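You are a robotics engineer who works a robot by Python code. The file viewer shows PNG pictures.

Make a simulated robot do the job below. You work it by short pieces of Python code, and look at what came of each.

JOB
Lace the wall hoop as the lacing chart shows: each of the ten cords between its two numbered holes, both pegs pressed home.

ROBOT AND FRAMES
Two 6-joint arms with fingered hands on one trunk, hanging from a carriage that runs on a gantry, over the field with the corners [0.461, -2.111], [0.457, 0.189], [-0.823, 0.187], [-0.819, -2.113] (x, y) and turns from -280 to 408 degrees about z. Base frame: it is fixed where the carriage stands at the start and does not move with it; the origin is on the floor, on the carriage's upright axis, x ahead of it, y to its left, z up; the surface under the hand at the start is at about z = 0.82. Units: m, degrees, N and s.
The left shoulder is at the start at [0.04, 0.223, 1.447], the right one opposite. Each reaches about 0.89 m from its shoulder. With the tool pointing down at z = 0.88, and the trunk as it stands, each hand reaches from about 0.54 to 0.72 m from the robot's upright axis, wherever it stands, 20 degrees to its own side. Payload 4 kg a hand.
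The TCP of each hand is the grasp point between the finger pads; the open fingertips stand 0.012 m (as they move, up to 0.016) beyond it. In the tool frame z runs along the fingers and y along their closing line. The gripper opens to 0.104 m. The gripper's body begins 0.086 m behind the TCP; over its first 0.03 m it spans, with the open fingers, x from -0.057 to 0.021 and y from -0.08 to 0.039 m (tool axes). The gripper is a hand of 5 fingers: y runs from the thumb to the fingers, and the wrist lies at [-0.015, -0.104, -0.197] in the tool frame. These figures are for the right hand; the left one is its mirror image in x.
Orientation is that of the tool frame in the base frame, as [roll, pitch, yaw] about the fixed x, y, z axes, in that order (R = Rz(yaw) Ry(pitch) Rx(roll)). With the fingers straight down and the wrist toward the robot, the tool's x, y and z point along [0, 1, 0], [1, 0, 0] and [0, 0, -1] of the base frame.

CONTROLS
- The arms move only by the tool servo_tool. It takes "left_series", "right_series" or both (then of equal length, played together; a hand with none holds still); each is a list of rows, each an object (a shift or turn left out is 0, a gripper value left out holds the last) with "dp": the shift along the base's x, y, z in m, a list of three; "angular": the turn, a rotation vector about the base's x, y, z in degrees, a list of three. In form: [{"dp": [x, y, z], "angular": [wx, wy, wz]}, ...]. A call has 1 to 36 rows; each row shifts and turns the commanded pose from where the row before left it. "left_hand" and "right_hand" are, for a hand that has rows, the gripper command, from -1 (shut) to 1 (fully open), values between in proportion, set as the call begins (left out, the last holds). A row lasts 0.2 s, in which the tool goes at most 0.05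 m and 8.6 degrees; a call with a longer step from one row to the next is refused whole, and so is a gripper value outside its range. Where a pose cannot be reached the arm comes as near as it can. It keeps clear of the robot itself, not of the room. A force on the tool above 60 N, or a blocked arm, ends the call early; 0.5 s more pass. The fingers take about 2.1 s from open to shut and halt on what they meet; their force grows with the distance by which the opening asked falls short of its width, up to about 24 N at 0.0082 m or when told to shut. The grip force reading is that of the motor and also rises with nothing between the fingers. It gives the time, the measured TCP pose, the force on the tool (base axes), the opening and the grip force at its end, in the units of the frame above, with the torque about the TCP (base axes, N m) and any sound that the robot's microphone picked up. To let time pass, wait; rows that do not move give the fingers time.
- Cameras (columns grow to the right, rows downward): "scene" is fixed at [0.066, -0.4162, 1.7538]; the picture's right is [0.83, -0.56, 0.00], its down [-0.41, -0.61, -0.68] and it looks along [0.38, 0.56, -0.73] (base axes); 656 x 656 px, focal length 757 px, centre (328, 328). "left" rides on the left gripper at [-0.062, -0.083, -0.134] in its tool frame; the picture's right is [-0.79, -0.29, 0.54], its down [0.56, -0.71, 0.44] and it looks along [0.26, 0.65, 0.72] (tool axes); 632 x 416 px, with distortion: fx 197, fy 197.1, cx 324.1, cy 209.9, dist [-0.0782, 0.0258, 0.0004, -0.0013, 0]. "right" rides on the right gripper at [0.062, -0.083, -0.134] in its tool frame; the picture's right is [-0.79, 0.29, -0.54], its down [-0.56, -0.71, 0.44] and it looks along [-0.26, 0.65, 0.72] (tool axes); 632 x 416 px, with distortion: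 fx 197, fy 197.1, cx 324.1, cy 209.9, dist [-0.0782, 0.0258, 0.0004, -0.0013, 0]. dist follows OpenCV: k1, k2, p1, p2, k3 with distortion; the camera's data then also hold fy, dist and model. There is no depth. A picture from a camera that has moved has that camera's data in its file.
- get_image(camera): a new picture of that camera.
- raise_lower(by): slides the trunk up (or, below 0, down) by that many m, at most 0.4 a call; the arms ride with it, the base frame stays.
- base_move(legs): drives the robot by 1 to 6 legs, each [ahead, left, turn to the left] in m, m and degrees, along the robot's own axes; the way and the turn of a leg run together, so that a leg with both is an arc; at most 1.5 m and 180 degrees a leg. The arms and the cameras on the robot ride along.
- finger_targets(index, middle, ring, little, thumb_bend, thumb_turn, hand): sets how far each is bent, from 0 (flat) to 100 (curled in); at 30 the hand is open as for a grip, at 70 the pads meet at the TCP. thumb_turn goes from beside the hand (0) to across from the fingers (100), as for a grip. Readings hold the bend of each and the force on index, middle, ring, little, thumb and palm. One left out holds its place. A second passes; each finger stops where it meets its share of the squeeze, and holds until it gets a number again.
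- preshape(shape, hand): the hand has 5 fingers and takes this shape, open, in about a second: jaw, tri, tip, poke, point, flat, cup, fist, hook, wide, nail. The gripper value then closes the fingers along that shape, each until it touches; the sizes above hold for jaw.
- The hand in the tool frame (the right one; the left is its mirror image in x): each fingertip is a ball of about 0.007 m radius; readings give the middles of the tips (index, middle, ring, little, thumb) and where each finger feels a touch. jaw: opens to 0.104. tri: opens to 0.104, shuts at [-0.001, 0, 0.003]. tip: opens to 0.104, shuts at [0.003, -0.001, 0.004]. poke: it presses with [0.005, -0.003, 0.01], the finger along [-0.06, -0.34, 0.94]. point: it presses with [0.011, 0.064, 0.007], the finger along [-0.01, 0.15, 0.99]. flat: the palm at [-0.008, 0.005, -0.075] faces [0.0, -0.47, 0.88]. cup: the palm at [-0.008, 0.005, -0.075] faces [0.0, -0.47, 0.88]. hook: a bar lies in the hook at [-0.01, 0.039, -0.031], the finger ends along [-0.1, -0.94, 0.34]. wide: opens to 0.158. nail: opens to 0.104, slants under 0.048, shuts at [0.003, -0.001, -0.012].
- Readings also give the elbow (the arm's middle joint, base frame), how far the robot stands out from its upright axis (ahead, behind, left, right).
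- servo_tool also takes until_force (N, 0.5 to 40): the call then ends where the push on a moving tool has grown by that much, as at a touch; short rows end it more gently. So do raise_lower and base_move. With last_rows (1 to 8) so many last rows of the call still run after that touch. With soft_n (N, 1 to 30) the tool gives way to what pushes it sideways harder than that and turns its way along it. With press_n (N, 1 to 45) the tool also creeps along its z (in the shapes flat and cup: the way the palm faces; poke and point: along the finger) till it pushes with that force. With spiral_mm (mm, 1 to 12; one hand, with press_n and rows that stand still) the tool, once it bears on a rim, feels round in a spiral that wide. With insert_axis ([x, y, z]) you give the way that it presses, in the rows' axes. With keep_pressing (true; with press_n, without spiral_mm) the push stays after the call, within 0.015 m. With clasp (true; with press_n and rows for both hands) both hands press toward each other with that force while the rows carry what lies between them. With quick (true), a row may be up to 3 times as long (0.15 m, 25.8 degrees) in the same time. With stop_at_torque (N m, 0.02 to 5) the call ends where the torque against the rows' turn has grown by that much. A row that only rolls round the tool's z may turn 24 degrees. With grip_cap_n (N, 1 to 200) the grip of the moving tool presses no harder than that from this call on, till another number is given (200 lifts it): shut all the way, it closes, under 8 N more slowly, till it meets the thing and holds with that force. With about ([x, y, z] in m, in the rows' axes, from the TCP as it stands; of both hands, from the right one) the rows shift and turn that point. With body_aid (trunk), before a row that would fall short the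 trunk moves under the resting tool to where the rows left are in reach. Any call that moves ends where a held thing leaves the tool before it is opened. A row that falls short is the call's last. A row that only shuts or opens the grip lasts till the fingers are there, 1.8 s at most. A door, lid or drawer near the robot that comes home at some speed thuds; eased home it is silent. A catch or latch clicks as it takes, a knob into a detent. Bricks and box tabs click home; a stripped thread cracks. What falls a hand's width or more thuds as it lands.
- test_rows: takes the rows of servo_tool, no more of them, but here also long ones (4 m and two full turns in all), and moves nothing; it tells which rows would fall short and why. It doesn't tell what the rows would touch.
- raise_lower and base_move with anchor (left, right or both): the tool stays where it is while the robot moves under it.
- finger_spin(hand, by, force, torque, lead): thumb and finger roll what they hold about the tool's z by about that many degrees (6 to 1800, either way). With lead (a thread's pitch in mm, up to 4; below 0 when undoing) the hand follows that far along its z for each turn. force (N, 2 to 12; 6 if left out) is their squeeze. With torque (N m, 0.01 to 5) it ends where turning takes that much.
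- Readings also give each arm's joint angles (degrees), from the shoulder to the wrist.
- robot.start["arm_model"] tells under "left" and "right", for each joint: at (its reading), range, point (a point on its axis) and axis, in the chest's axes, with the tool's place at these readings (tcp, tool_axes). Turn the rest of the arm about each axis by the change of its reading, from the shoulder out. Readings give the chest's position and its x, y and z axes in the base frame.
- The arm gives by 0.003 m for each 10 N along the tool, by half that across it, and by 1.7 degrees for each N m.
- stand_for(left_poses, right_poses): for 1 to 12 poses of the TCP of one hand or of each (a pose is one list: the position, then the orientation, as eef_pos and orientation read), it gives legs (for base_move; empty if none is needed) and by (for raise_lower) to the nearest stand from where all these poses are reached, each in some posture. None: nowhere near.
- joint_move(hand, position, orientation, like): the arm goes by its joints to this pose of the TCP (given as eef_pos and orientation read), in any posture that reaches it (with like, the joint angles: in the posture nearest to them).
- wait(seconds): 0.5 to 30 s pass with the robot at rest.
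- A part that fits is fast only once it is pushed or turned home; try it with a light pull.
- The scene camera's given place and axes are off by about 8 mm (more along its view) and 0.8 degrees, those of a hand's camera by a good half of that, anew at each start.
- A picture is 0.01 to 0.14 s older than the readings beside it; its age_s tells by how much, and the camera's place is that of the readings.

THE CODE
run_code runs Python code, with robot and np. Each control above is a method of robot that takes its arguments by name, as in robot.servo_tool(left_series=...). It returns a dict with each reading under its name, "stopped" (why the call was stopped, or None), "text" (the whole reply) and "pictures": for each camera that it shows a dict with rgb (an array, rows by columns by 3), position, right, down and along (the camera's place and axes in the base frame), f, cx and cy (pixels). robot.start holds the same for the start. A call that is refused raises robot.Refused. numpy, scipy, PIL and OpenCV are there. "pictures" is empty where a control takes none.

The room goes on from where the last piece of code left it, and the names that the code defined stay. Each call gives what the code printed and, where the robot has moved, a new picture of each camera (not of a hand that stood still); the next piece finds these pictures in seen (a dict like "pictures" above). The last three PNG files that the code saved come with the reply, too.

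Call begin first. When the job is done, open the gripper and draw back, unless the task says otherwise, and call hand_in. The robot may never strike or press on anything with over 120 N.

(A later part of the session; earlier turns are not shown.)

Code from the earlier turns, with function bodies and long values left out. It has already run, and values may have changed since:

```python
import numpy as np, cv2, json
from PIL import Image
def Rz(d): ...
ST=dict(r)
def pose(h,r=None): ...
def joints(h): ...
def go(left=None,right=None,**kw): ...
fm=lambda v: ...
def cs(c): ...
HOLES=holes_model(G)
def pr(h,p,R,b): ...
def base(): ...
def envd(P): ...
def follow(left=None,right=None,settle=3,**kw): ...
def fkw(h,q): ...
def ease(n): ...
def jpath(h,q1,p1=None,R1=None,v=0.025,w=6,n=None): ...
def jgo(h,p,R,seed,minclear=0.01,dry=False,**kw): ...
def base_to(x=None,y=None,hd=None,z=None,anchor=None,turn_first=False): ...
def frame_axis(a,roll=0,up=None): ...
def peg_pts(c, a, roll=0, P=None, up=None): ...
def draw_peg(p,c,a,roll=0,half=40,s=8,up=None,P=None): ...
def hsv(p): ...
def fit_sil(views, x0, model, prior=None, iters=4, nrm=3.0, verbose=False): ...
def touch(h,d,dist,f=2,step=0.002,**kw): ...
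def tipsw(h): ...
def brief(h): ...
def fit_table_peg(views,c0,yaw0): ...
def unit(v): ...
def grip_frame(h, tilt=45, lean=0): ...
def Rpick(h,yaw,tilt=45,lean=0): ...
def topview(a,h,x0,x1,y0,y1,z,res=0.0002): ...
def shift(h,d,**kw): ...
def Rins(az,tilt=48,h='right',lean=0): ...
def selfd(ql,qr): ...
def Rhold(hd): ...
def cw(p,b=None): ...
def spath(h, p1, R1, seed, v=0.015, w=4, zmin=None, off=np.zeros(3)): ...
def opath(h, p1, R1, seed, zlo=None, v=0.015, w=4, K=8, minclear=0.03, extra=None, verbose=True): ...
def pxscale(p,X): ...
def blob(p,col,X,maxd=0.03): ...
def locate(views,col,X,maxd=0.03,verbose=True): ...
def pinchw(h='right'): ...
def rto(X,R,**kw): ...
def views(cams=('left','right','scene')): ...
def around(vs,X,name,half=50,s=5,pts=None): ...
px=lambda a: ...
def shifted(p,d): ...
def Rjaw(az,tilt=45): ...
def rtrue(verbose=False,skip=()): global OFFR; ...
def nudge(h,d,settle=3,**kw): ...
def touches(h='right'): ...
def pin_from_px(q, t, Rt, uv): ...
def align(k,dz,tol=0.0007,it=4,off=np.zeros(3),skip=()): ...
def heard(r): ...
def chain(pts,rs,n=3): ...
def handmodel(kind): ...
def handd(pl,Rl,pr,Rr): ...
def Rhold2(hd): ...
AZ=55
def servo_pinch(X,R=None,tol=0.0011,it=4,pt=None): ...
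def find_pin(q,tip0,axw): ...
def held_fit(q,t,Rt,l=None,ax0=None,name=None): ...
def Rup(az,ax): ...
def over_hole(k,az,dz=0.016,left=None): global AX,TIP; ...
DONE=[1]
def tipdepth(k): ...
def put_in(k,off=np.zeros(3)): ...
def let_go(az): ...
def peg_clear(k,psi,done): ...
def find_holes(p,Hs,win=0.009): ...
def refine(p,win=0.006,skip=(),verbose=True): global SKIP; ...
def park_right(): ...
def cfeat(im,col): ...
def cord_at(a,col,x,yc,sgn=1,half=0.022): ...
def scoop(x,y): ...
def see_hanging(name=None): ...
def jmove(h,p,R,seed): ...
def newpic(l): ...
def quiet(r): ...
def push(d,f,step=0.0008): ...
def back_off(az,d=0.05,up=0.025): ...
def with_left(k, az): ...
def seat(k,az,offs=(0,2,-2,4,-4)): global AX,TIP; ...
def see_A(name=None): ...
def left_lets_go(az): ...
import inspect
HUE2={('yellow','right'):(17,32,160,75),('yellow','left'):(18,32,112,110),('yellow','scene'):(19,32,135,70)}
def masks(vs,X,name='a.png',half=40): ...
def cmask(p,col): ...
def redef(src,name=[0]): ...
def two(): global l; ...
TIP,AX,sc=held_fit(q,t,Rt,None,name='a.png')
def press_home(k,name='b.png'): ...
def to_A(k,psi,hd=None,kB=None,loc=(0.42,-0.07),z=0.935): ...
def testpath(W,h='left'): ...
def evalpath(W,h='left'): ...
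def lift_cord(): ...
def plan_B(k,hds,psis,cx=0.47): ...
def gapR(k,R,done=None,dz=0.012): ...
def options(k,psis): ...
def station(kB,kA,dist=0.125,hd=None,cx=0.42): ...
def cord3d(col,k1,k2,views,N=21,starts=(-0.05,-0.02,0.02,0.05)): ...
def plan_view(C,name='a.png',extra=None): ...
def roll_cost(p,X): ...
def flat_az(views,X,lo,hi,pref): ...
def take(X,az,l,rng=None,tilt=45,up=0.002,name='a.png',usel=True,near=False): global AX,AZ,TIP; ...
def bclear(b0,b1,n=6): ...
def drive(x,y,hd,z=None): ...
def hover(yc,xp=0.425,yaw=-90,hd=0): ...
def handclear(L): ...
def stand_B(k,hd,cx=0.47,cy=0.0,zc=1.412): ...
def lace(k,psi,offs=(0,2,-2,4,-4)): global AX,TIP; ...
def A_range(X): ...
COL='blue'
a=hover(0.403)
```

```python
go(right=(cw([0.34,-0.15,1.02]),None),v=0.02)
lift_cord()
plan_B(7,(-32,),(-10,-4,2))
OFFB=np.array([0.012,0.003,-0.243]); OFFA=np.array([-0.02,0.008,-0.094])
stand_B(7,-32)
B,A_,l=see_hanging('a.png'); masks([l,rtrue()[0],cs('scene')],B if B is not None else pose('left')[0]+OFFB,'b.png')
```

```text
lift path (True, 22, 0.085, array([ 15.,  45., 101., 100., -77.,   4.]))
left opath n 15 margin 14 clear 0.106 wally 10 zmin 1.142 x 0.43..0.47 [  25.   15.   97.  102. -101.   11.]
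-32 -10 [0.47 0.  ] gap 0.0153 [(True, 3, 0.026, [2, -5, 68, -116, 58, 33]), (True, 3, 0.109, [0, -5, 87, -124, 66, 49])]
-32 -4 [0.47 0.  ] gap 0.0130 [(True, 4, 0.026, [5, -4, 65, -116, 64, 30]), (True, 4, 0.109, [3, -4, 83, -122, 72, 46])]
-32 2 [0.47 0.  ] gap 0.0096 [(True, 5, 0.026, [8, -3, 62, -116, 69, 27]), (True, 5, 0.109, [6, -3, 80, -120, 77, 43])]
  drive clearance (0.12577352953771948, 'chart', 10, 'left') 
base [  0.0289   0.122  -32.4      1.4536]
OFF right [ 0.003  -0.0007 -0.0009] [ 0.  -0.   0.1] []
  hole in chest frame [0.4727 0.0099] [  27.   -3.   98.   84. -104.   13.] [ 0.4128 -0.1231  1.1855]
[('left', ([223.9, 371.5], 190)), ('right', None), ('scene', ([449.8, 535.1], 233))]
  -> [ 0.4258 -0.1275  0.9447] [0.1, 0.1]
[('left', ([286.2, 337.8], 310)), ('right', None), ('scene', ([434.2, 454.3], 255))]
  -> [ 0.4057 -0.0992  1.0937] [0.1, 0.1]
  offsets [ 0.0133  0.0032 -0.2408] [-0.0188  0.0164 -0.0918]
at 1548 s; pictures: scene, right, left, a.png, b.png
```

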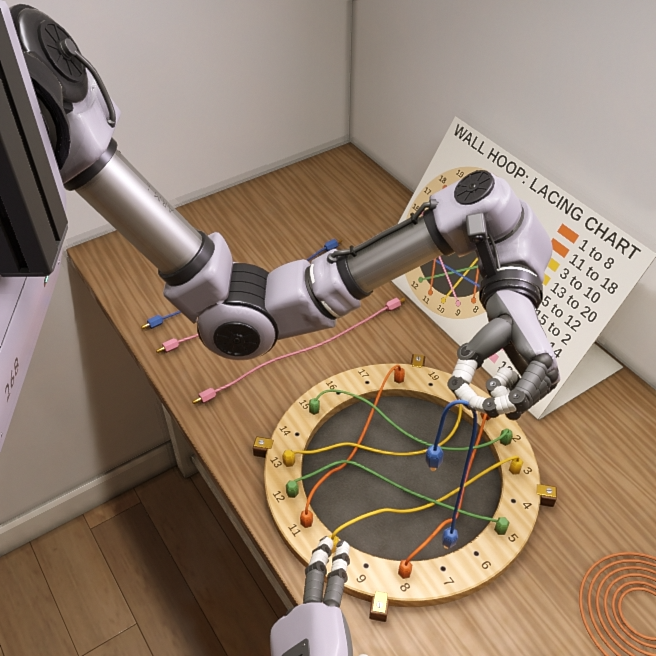

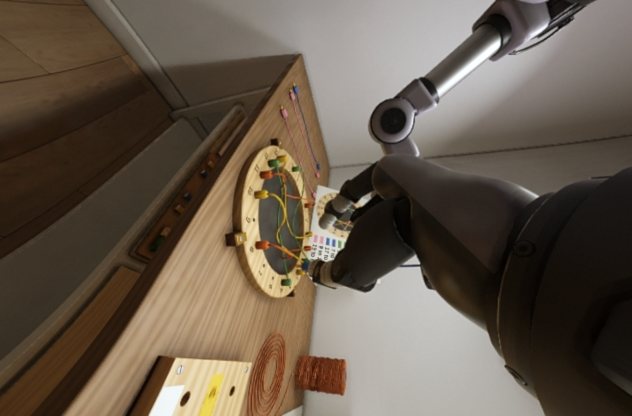

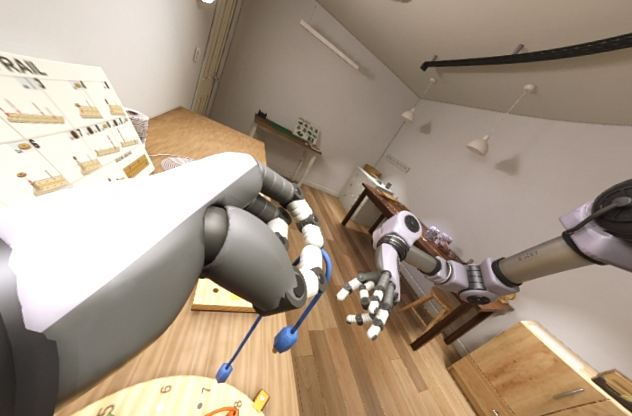

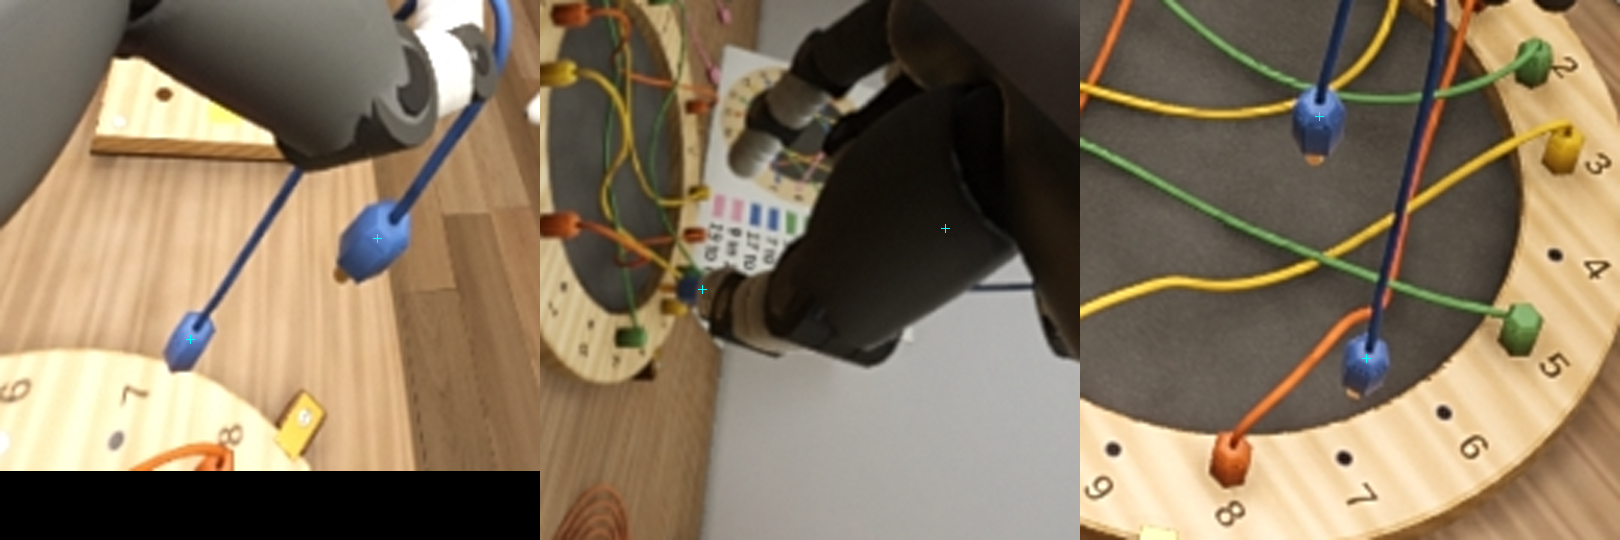

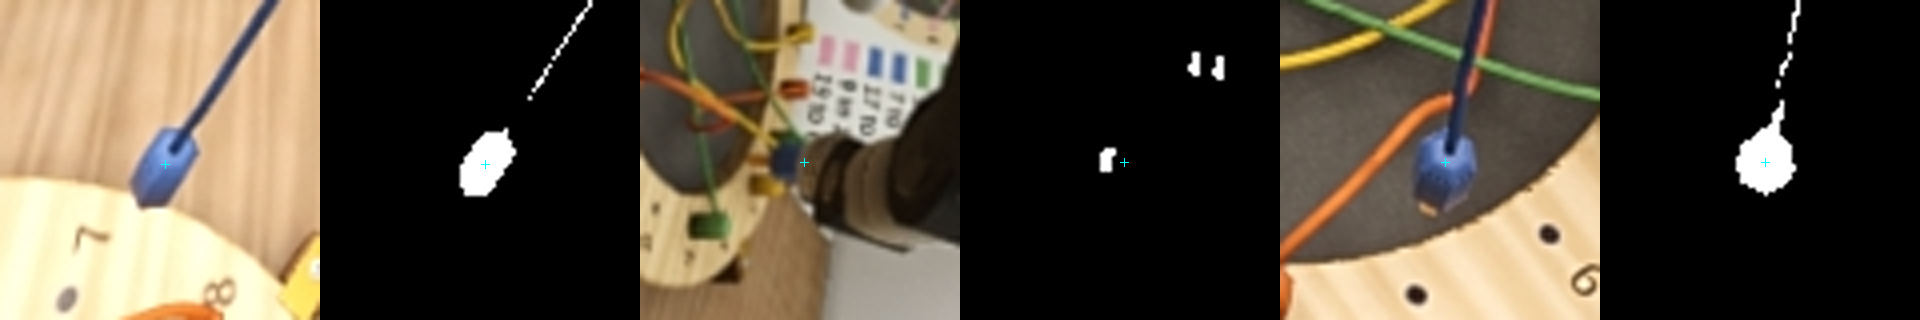

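```python
HUE2.update({('blue','right'):(92,140,28,12),('blue','left'):(97,135,35,25),('blue','scene'):(97,135,35,20)})
B,A_,l=see_hanging(); B,e=locate([l,cs('scene')],COL,B,0.015); OFFA=Rz(-base()[2])@(A_-pose('left')[0])
hd=base()[2]
try: take(B,hd+35,l,rng=(hd+20,hd+70),usel=False)
finally: masks([newpic(l),rtrue()[0]],B,'b.png')
options(7,(-10,-4,2))
```

```text
[('left', ([223.8, 371.6], 235)), ('right', None), ('scene', ([449.9, 535.4], 300))]
  -> [ 0.4248 -0.1281  0.9459] [0.1, 0.1]
[('left', ([285.9, 337.9], 341)), ('right', None), ('scene', ([434.3, 454.9], 293))]
  -> [ 0.405  -0.0999  1.0941] [0.0, 0.0]
  offsets [ 0.0129  0.0022 -0.2396] [-0.019   0.0155 -0.0914]
[('left', ([223.8, 371.6], 236)), ('scene', ([449.9, 535.3], 301))]
  -> [ 0.4249 -0.1281  0.946 ] [0.1, 0.2]
  peg [ 0.4247 -0.1279  0.9431] moved mm [-0.2  0.2 -2.9] [('left', 230), ('right', 360)]
   right [1.21 1.16 1.09 1.12 1.24 1.6  1.35 1.18 1.   1.02 1.1  1.2 ]
   corner at 40 -> approach 34.7
  peg [ 0.4248 -0.1282  0.9431] moved mm [ 0.1 -0.4 -0. ] [('left', 242), ('right', 326)]
  hand gap 0.113
  servo err mm [-0.2  0.8  0.2] steps 1
  peg off by px 0.5200102031451634
  grip [12.0, 0.0, 0.1, 0.0, 11.9, 0.0] [0.0079, 0.0121, 0.003] [-0.0005, -0.013, 0.0044] 0.0103
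  held: pin score 0.62 edges [27] cost 0.20 axis [-0.021  0.039 -0.999] grip-centre mm [ 1.9 -1.3  2.8]
-10 True [   2.   -6.   69. -120.   58.   34.] 2 gap 0.0149 clear 0.031 hoop
-4 True [   5.   -5.   66. -119.   63.   31.] 3 gap 0.0129 clear 0.031 hoop
2 True [   8.   -4.   63. -119.   68.   28.] 4 gap 0.0092 clear 0.031 hoop
at 1569 s; pictures: scene, right, a.png, b.png
```

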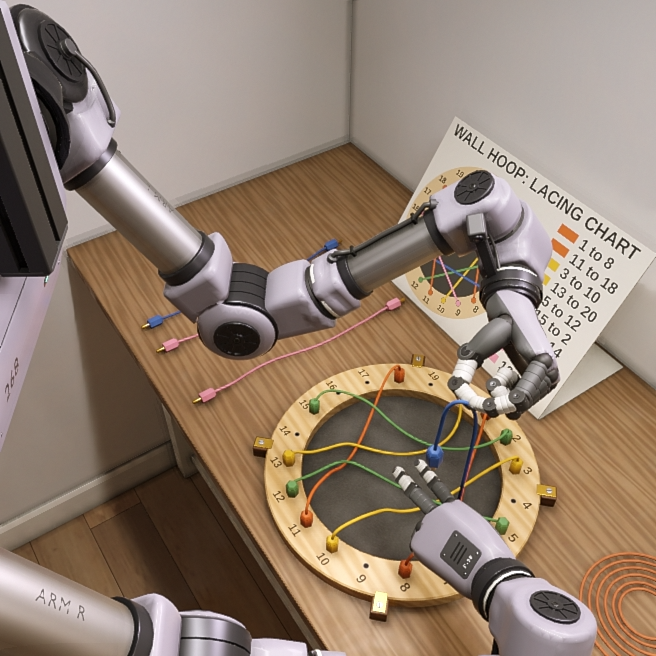

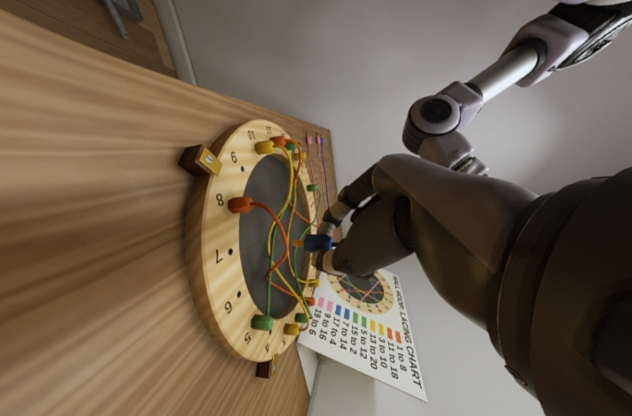

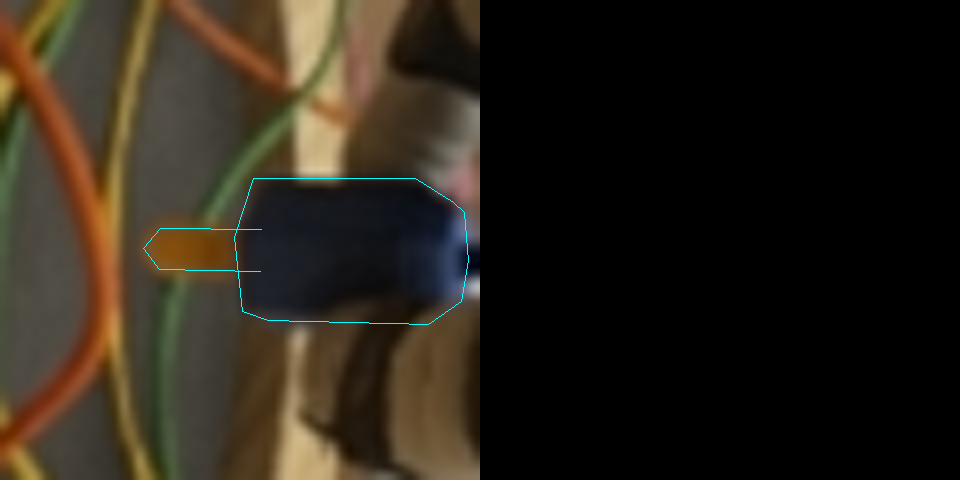

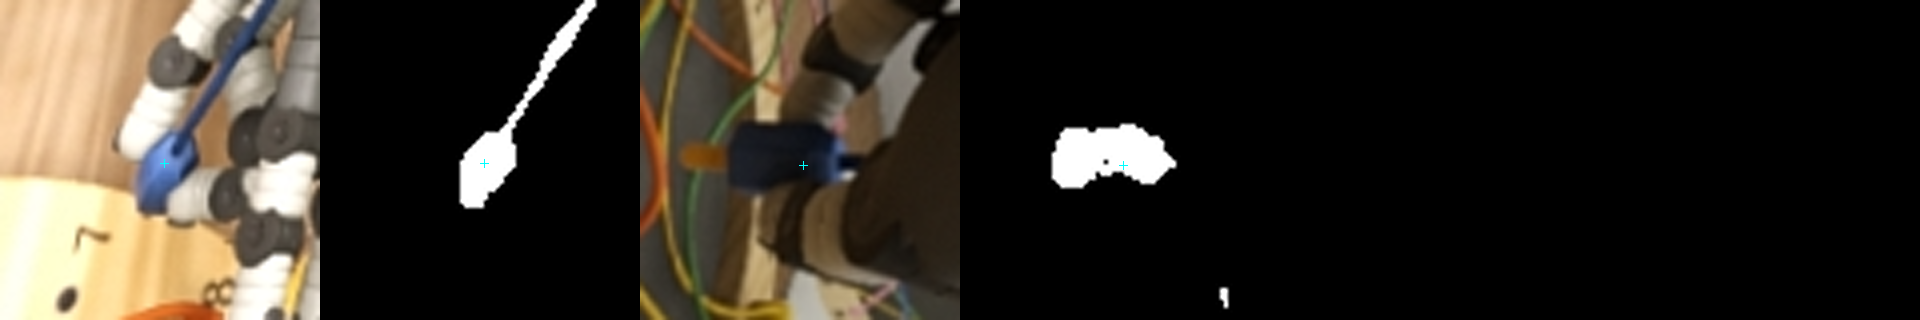

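```python
with_left(7,-4); q,t,Rt=rtrue()
around([q],HOLES[6]+[0,0,0.014],'a.png',70,6,HOLES[3:9])
```

```text
right holes [6, 7, 9] shift [-0.1 -1.3 -0.8] res 0.05
  held: pin score 0.64 edges [10] cost 0.43 axis [-0.006  0.016 -1.   ] grip-centre mm [ 0.3 -2.3  2.6]
  tip-hole mm [ 2.1  1.3 19. ] [   4.   -6.   74. -122.   66.   37.]
at 1576 s; pictures: scene, right, left, a.png
```

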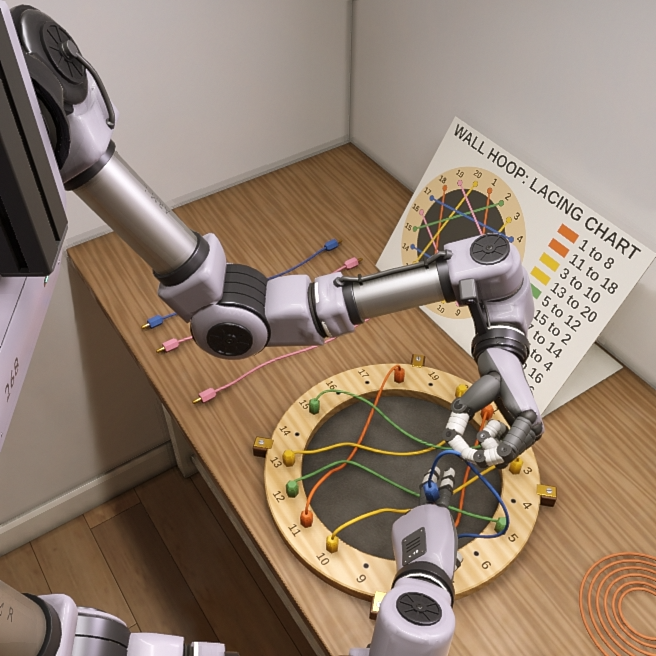

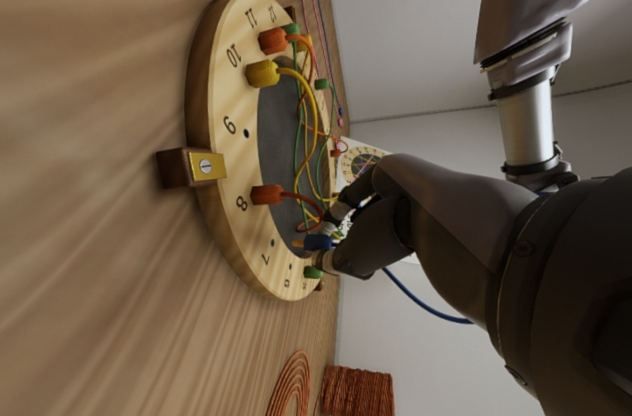

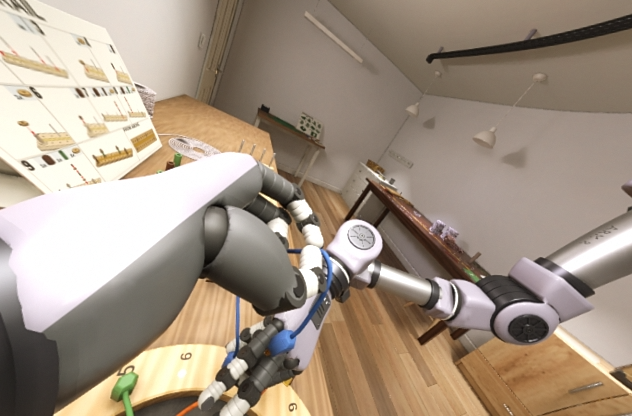

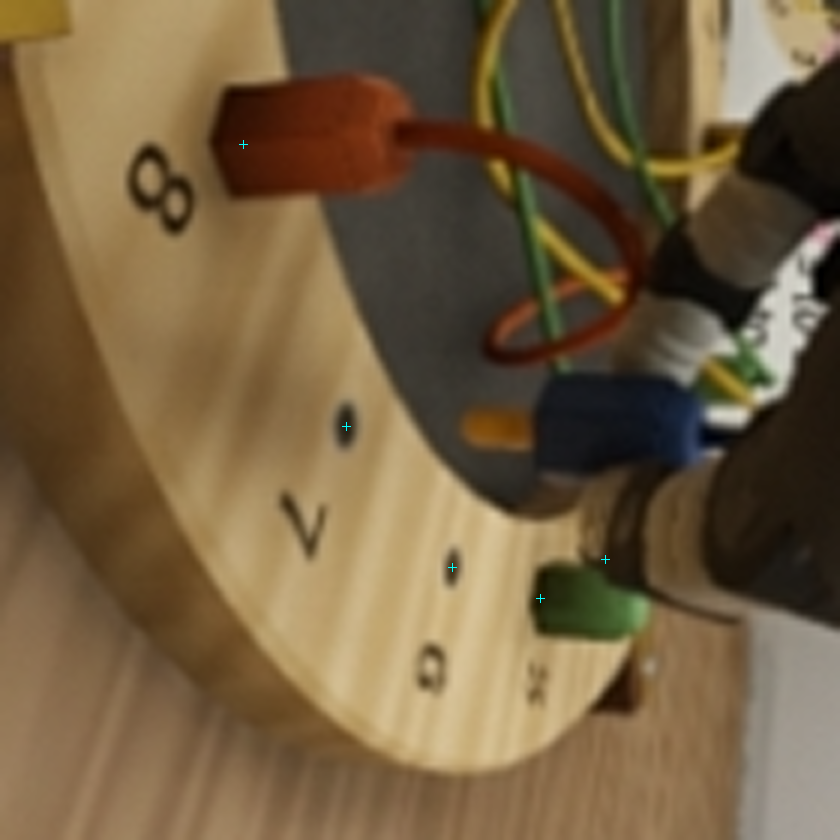

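```python
lace(7,-4)
```

```text
servo err mm [ 0.   0.6 -0.1] steps 2
  held: pin score nan edges [7] cost 0.12 axis [-0.017  0.062 -0.998] grip-centre mm [ 0.3 -1.2  2.6]
  servo err mm [-0.1  0.2  0.5] steps 1
  offset 0 push [ 0.4  0.1 -0.9] [-1.2, -0.1, 1.5] []
  held: pin score 0.66 edges [8] cost 0.44 axis [-0.012  0.01  -1.   ] grip-centre mm [ 0.1 -2.2  2.7]
  servo err mm [ 0.   0.5 -0.4] steps 1
  offset 2 push [ 2.2  0.2 -0.9] [-1.2, 0.8, 1.7] []
  held: pin score nan edges [7] cost 0.08 axis [-0.023  0.047 -0.999] grip-centre mm [ 0.5 -1.   2.3]
  servo err mm [-0.2 -0.4  0.7] steps 3
  offset -2 push [-1.5 -0.9 -9.3] [0.7, -0.8, 1.9] []
    [ -1.7  -1.  -15.2] [0.12 1.31 5.97] ['heard: snap']
  end [ -1.6  -1.2 -15.6] [0.7  1.63 7.27] SNAP
  open [0.008, 0.024, 0.0039] [0.0003, -0.0236, 0.0026] [0.0, 0.0, 0.0, 0.0, 0.0, 0.0] [0.0, -0.3, 0.4]
HOME 7
at 1606 s; pictures: scene, right, c.png, b.png
```

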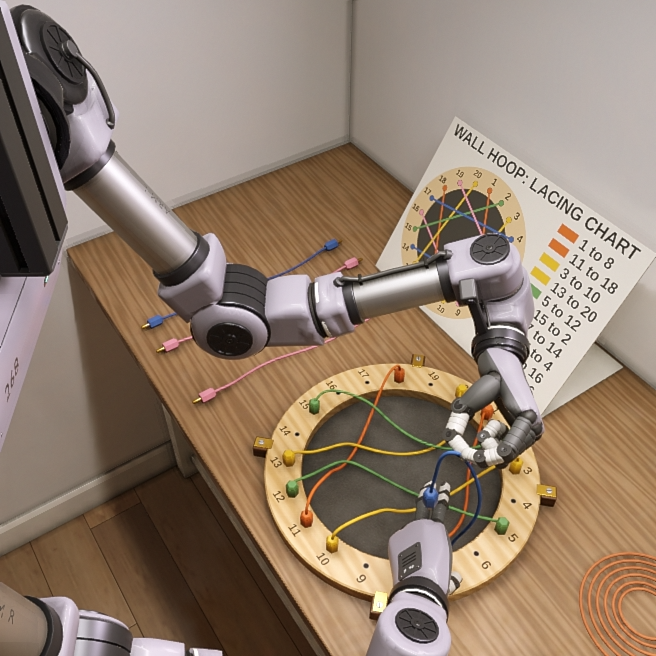

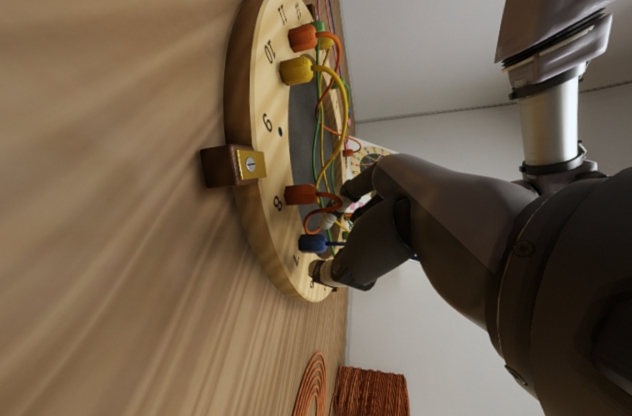

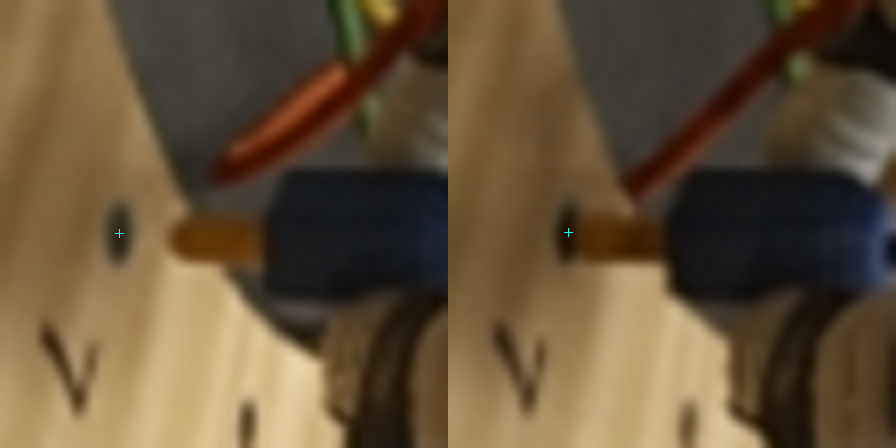

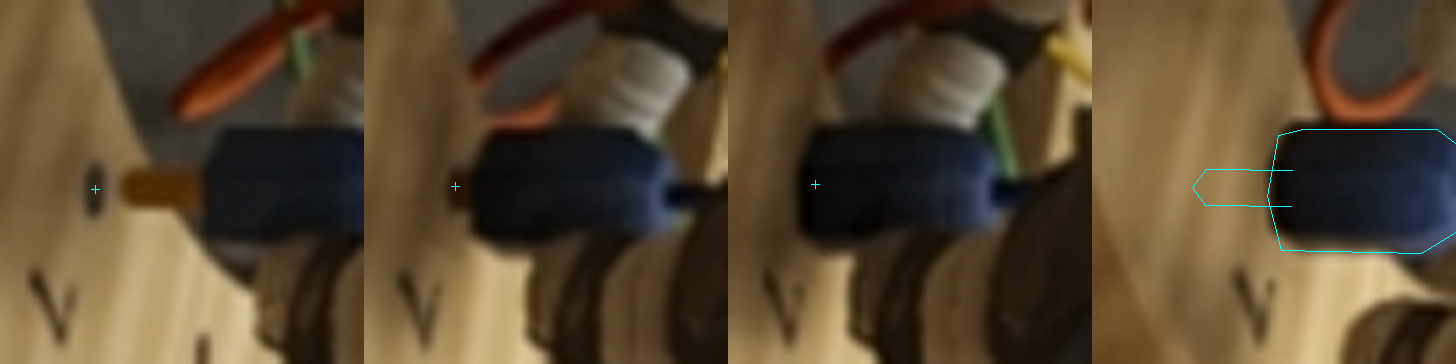

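```python
redef(inspect.getsource(find_pin).replace("hue=(G_-B_)/(R_-B_+1)","hue=(G_-B_)/np.maximum(R_-B_+1,1)"))
shift('right',[0,0,0.035],v=0.007); back_off(-4,d=0.05,up=0.02)
station(7,14,hd=-5)
A_,l,n=see_A('c.png')
```

```text
via [ -0.002   0.025 -32.3  ] clear 0.167 hoop cord span 0.107
   via [-0.002  0.025 -5.   ] clear 0.167 hoop cord span 0.110
   via [ 0.029  0.122 -5.   ] clear 0.155 chart cord span 0.210
base [ 0.0003  0.0236 -4.4     1.4125]
  left [ 0.4196 -0.0128  1.0344] [  18.   -4.   84.   78. -101.  -10.]
  A [0.4026 0.0049 0.9429] offset [-0.0183  0.0164 -0.0915] [('left', 0.1), ('scene', 0.1)]
at 1623 s; pictures: scene, right, left, c.png
```

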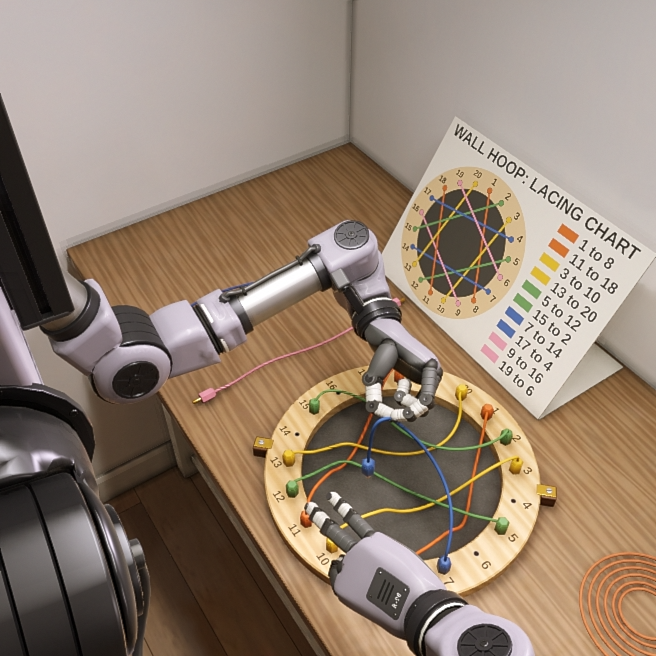

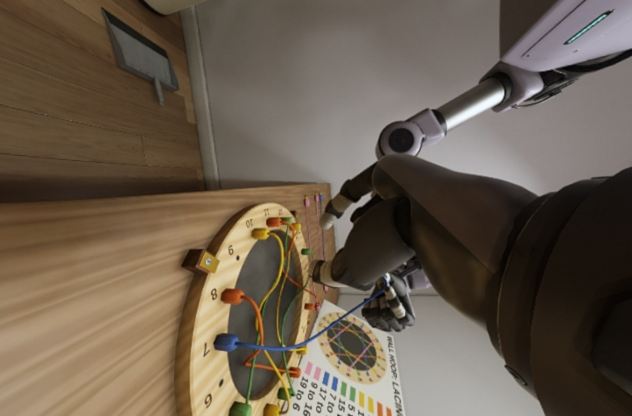

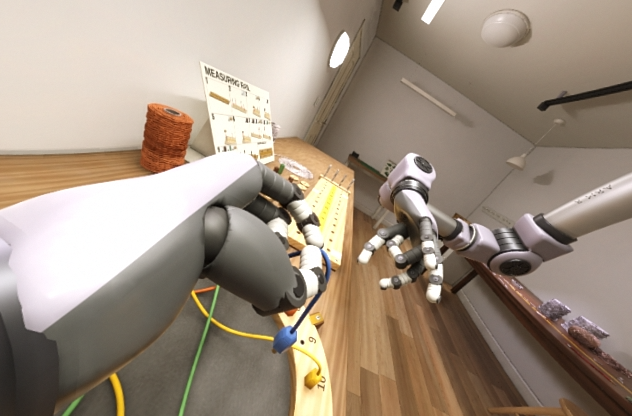

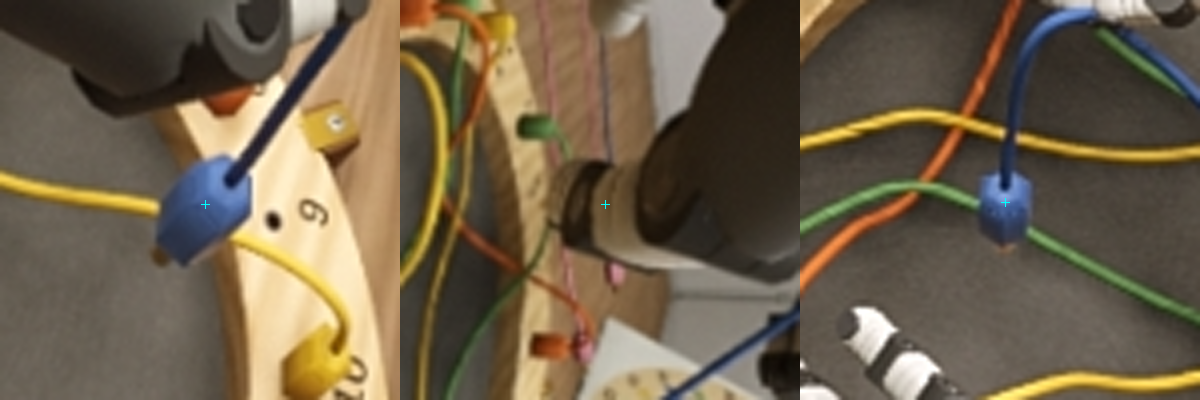

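```python
rng=A_range(A_)
take(A_,base()[2]+52,l,rng=rng)
```

```text
open directions [33. 36. 39. 42. 45. 48. 51. 54. 57. 60. 63. 66. 69. 72.]
  peg [0.4026 0.0047 0.9428] moved mm [ 0.  -0.2 -0.1] [('left', 307), ('right', 378)]
   left [1.42 1.36 1.27 1.53 1.17 1.   1.08 1.29 1.54 1.67 1.4  1.3 ]
   right [1.54 1.82 1.91 1.94 2.19 2.41 2.19 1.76 1.32 1.02 1.   1.2 ]
   corner at 50 -> approach 47.7
  hand gap 0.011
  servo err mm [ 0.4 -0.6 -0.4] steps 1
  peg off by px 1.0123149161160572
  grip [10.0, 0.0, 0.0, 0.1, 10.1, 0.1] [0.006, 0.0076, 0.0019] [-0.0001, -0.0152, 0.0046] 0.0103
  held: pin score 0.59 edges [14, 13] cost 0.22 axis [-0.124  0.054 -0.991] grip-centre mm [3.3 0.  3.3]
at 1639 s; pictures: scene, right, a.png
```

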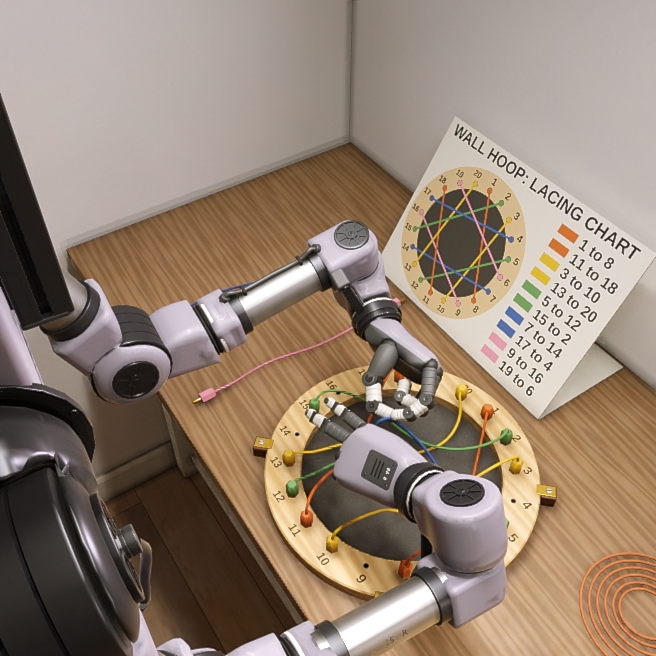

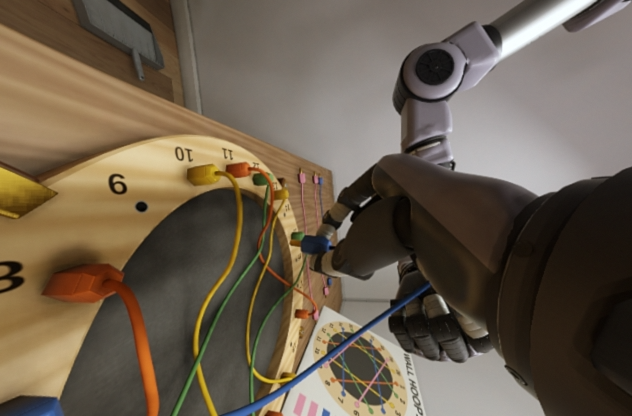

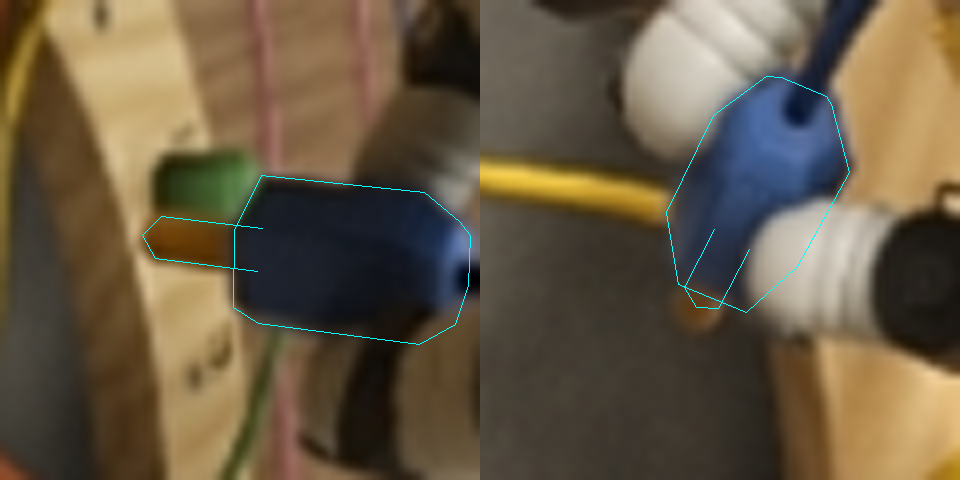

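```python
left_lets_go(AZ)
for psi in (40,45,50,55,60): print(psi,round(gapR(14,Rup(psi,AX)),4))
q,t,Rt=to_A(14,52,hd=10,kB=7)
around([q],HOLES[13]+[0,0,0.014],'a.png',70,6,HOLES[11:17])
```

```text
40 0.0192
45 0.0196
50 0.019
55 0.0162
60 0.0132
  peg after base move [0.3785 0.0372] from other hole 0.169
  peg after base move [0.3907 0.1425] from other hole 0.269
  drive clearance (0.0706892123699197, 'wally', 10, 'left')
base [-0.0367  0.1356 10.1     1.4114]
  right holes [14, 16] shift [ 2.4 -2.6 -1.1] res 0.03
  held: pin score 0.64 edges [12] cost 0.24 axis [-0.01  -0.007 -1.   ] grip-centre mm [ 2.6 -0.1  4.1]
  tip-hole mm [ 2.7  2.8 16.7] [  -0.    4.   80. -116.   78.   27.]
at 1658 s; pictures: scene, right, left, a.png
```

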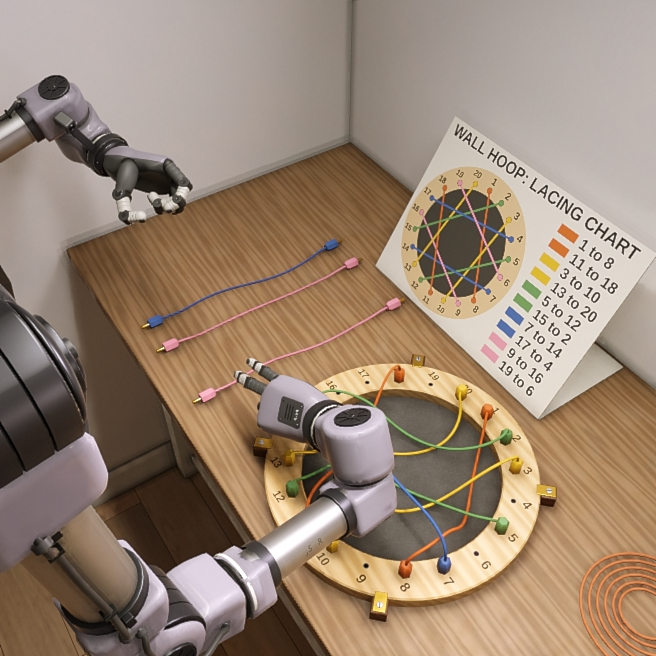

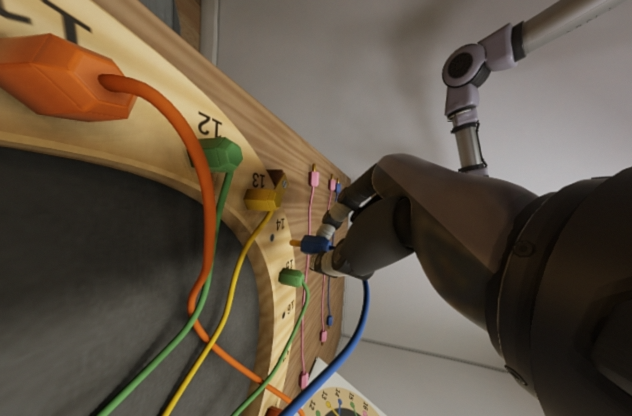

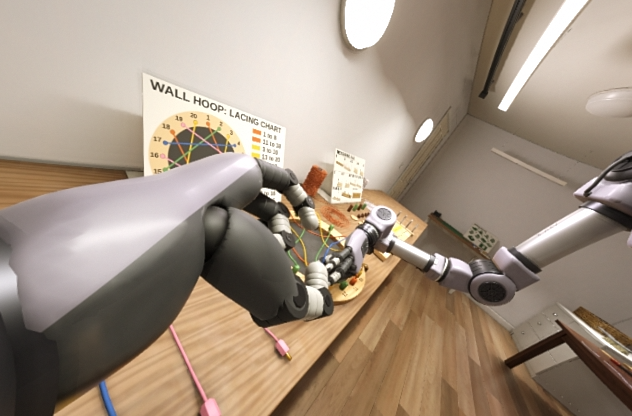

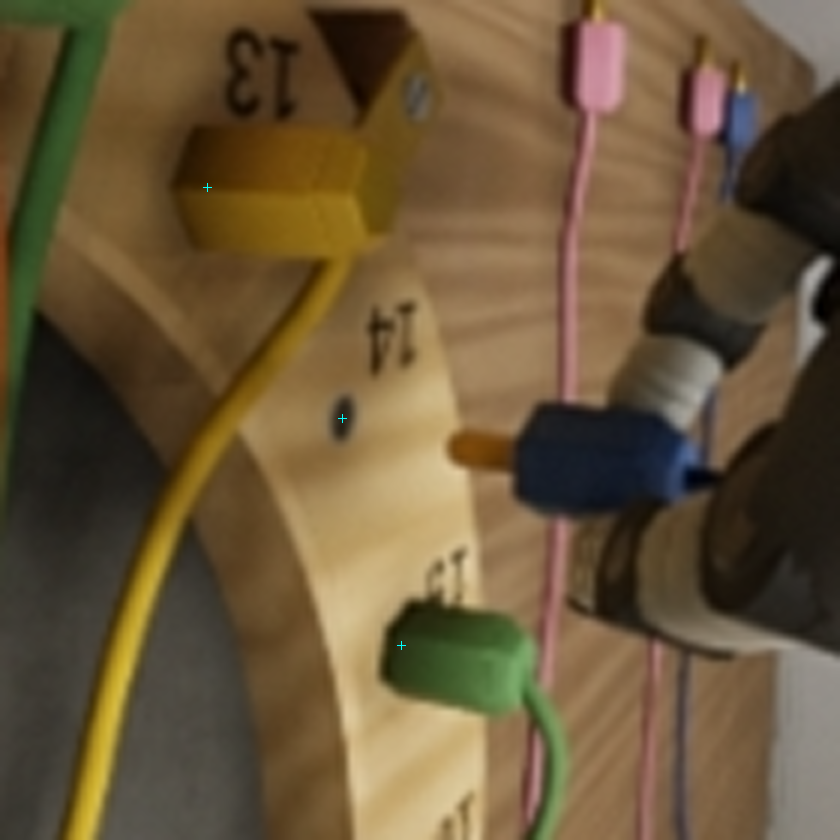

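```python
q_a,t,Rt=servo_pinch(HOLES[13]+[0,0,0.012],pt=TIP,tol=0.0009); q_a,t,Rt=rtrue(True)
nudge('right',[0,0,-0.007]); q,t,Rt=rtrue(True); print(((t+Rt@TIP-HOLES[13])*1000).round(1),ST['right_mean force'])
around([q_a,q],HOLES[13]+[0,0,0.014],'a.png',50,6,np.vstack([HOLES[11:17],t+Rt@TIP]))
```

```text
servo err mm [ 0.6 -0.3  0.2] steps 3
  right holes [14, 16] shift [ 2.6 -2.8 -1. ] res 0.05
  right holes [14, 16] shift [ 2.3 -3.3 -1.4] res 0.07
[-0.4  0.5  5.4] [-0.2, 0.06, 0.07]
at 1662 s; pictures: scene, right, a.png
```

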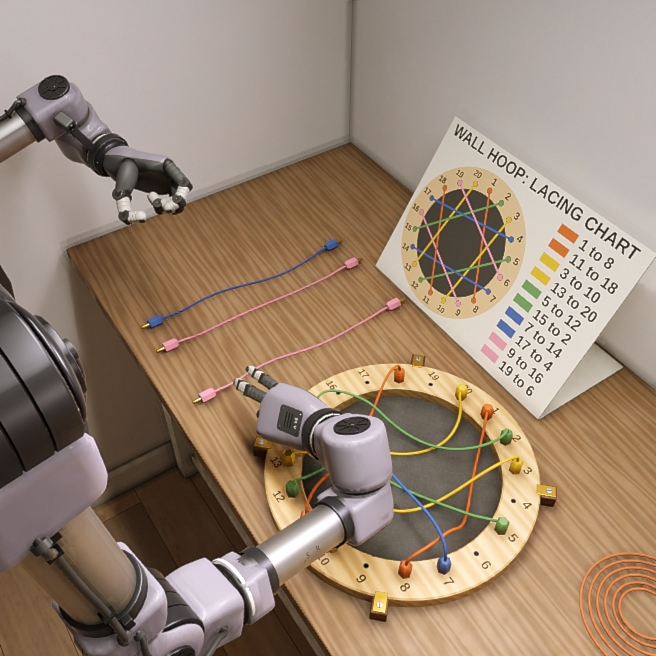

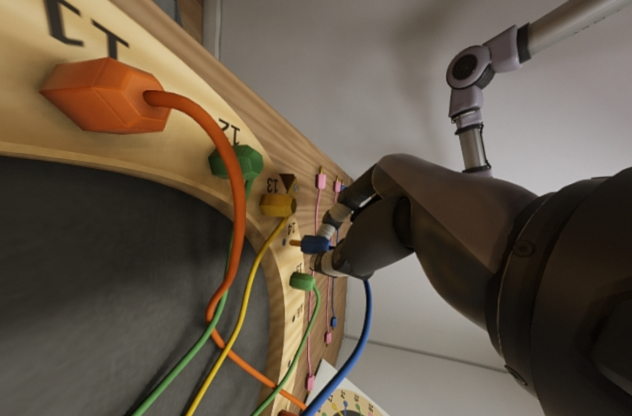

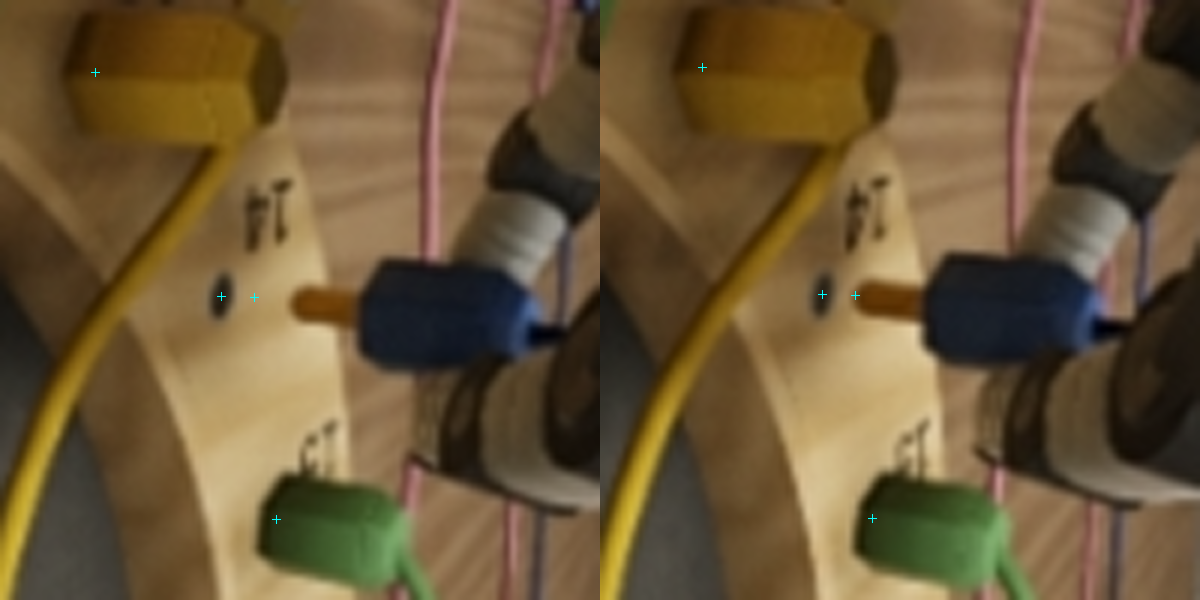

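```python
lace(14,52)
```

```text
servo err mm [ 0.4 -0.5  0.6] steps 0
  held: pin score 0.67 edges [10] cost 0.25 axis [-0.004 -0.028 -1.   ] grip-centre mm [ 2.8 -0.   3.9]
  tip update mm [ 0.1 -0.6  0.2]
  servo err mm [ 0.3  0.2 -0.6] steps 0
  offset 0 push [-0.8 -1.6 -6.9] [0.6, 0.8, -1.9] []
    [  1.1   0.1 -11.3] [-0.68  1.95  6.6 ] []
  end [  1.1   0.1 -11.3] [-0.68  1.95  6.6 ] no snap
  open [0.0082, 0.0233, 0.003] [-0.0006, -0.022, 0.0025] [0.0, 0.0, 0.0, 0.0, 0.0, 0.0] [0.3, 0.0, 0.3]
  servo err mm [-0.1  0.1 -0.9] steps 1
  closed [0.0061, 0.0069, 0.0036] [0.0004, -0.0087, 0.0035] [0.1, 0.1, 0.0, 0.1, 0.0, 0.0]
  push [ 1.7  0.7 39.1] [-0.4, -0.5, 2.9] []
    [ 1.5  0.3 37.5] [0.52 0.64 1.66] [] [0.0, 0.0, 0.1, 0.1, 0.0, 0.1]
    [ 0.2  1.1 35.9] [0.18 2.97 4.2 ] [] [4.9, 0.0, 0.0, 0.1, 0.1, 0.0]
    [ 0.5  0.6 35.9] [-0.17  3.53  7.7 ] [] [7.8, 0.0, 0.0, 0.0, 0.1, 0.0]
    [ 1.1  1.2 35.4] [-1.03  3.46 10.89] [] [12.4, 0.1, 0.0, 0.1, 0.0, 0.1]
    [ 0.3  2.4 32.3] [-0.65  3.63 10.08] [] [8.7, 0.1, 0.0, 0.0, 0.0, 0.0]
    [-0.1  1.7 31. ] [-0.59  2.64 10.29] ['heard: snap'] [9.5, 0.0, 0.0, 0.1, 0.0, 0.0]
  end [ 1.2  2.7 30.2] [-1.51, 3.64, 12.7]
HOME 14
at 1695 s; pictures: scene, right, b.png, a.png
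```

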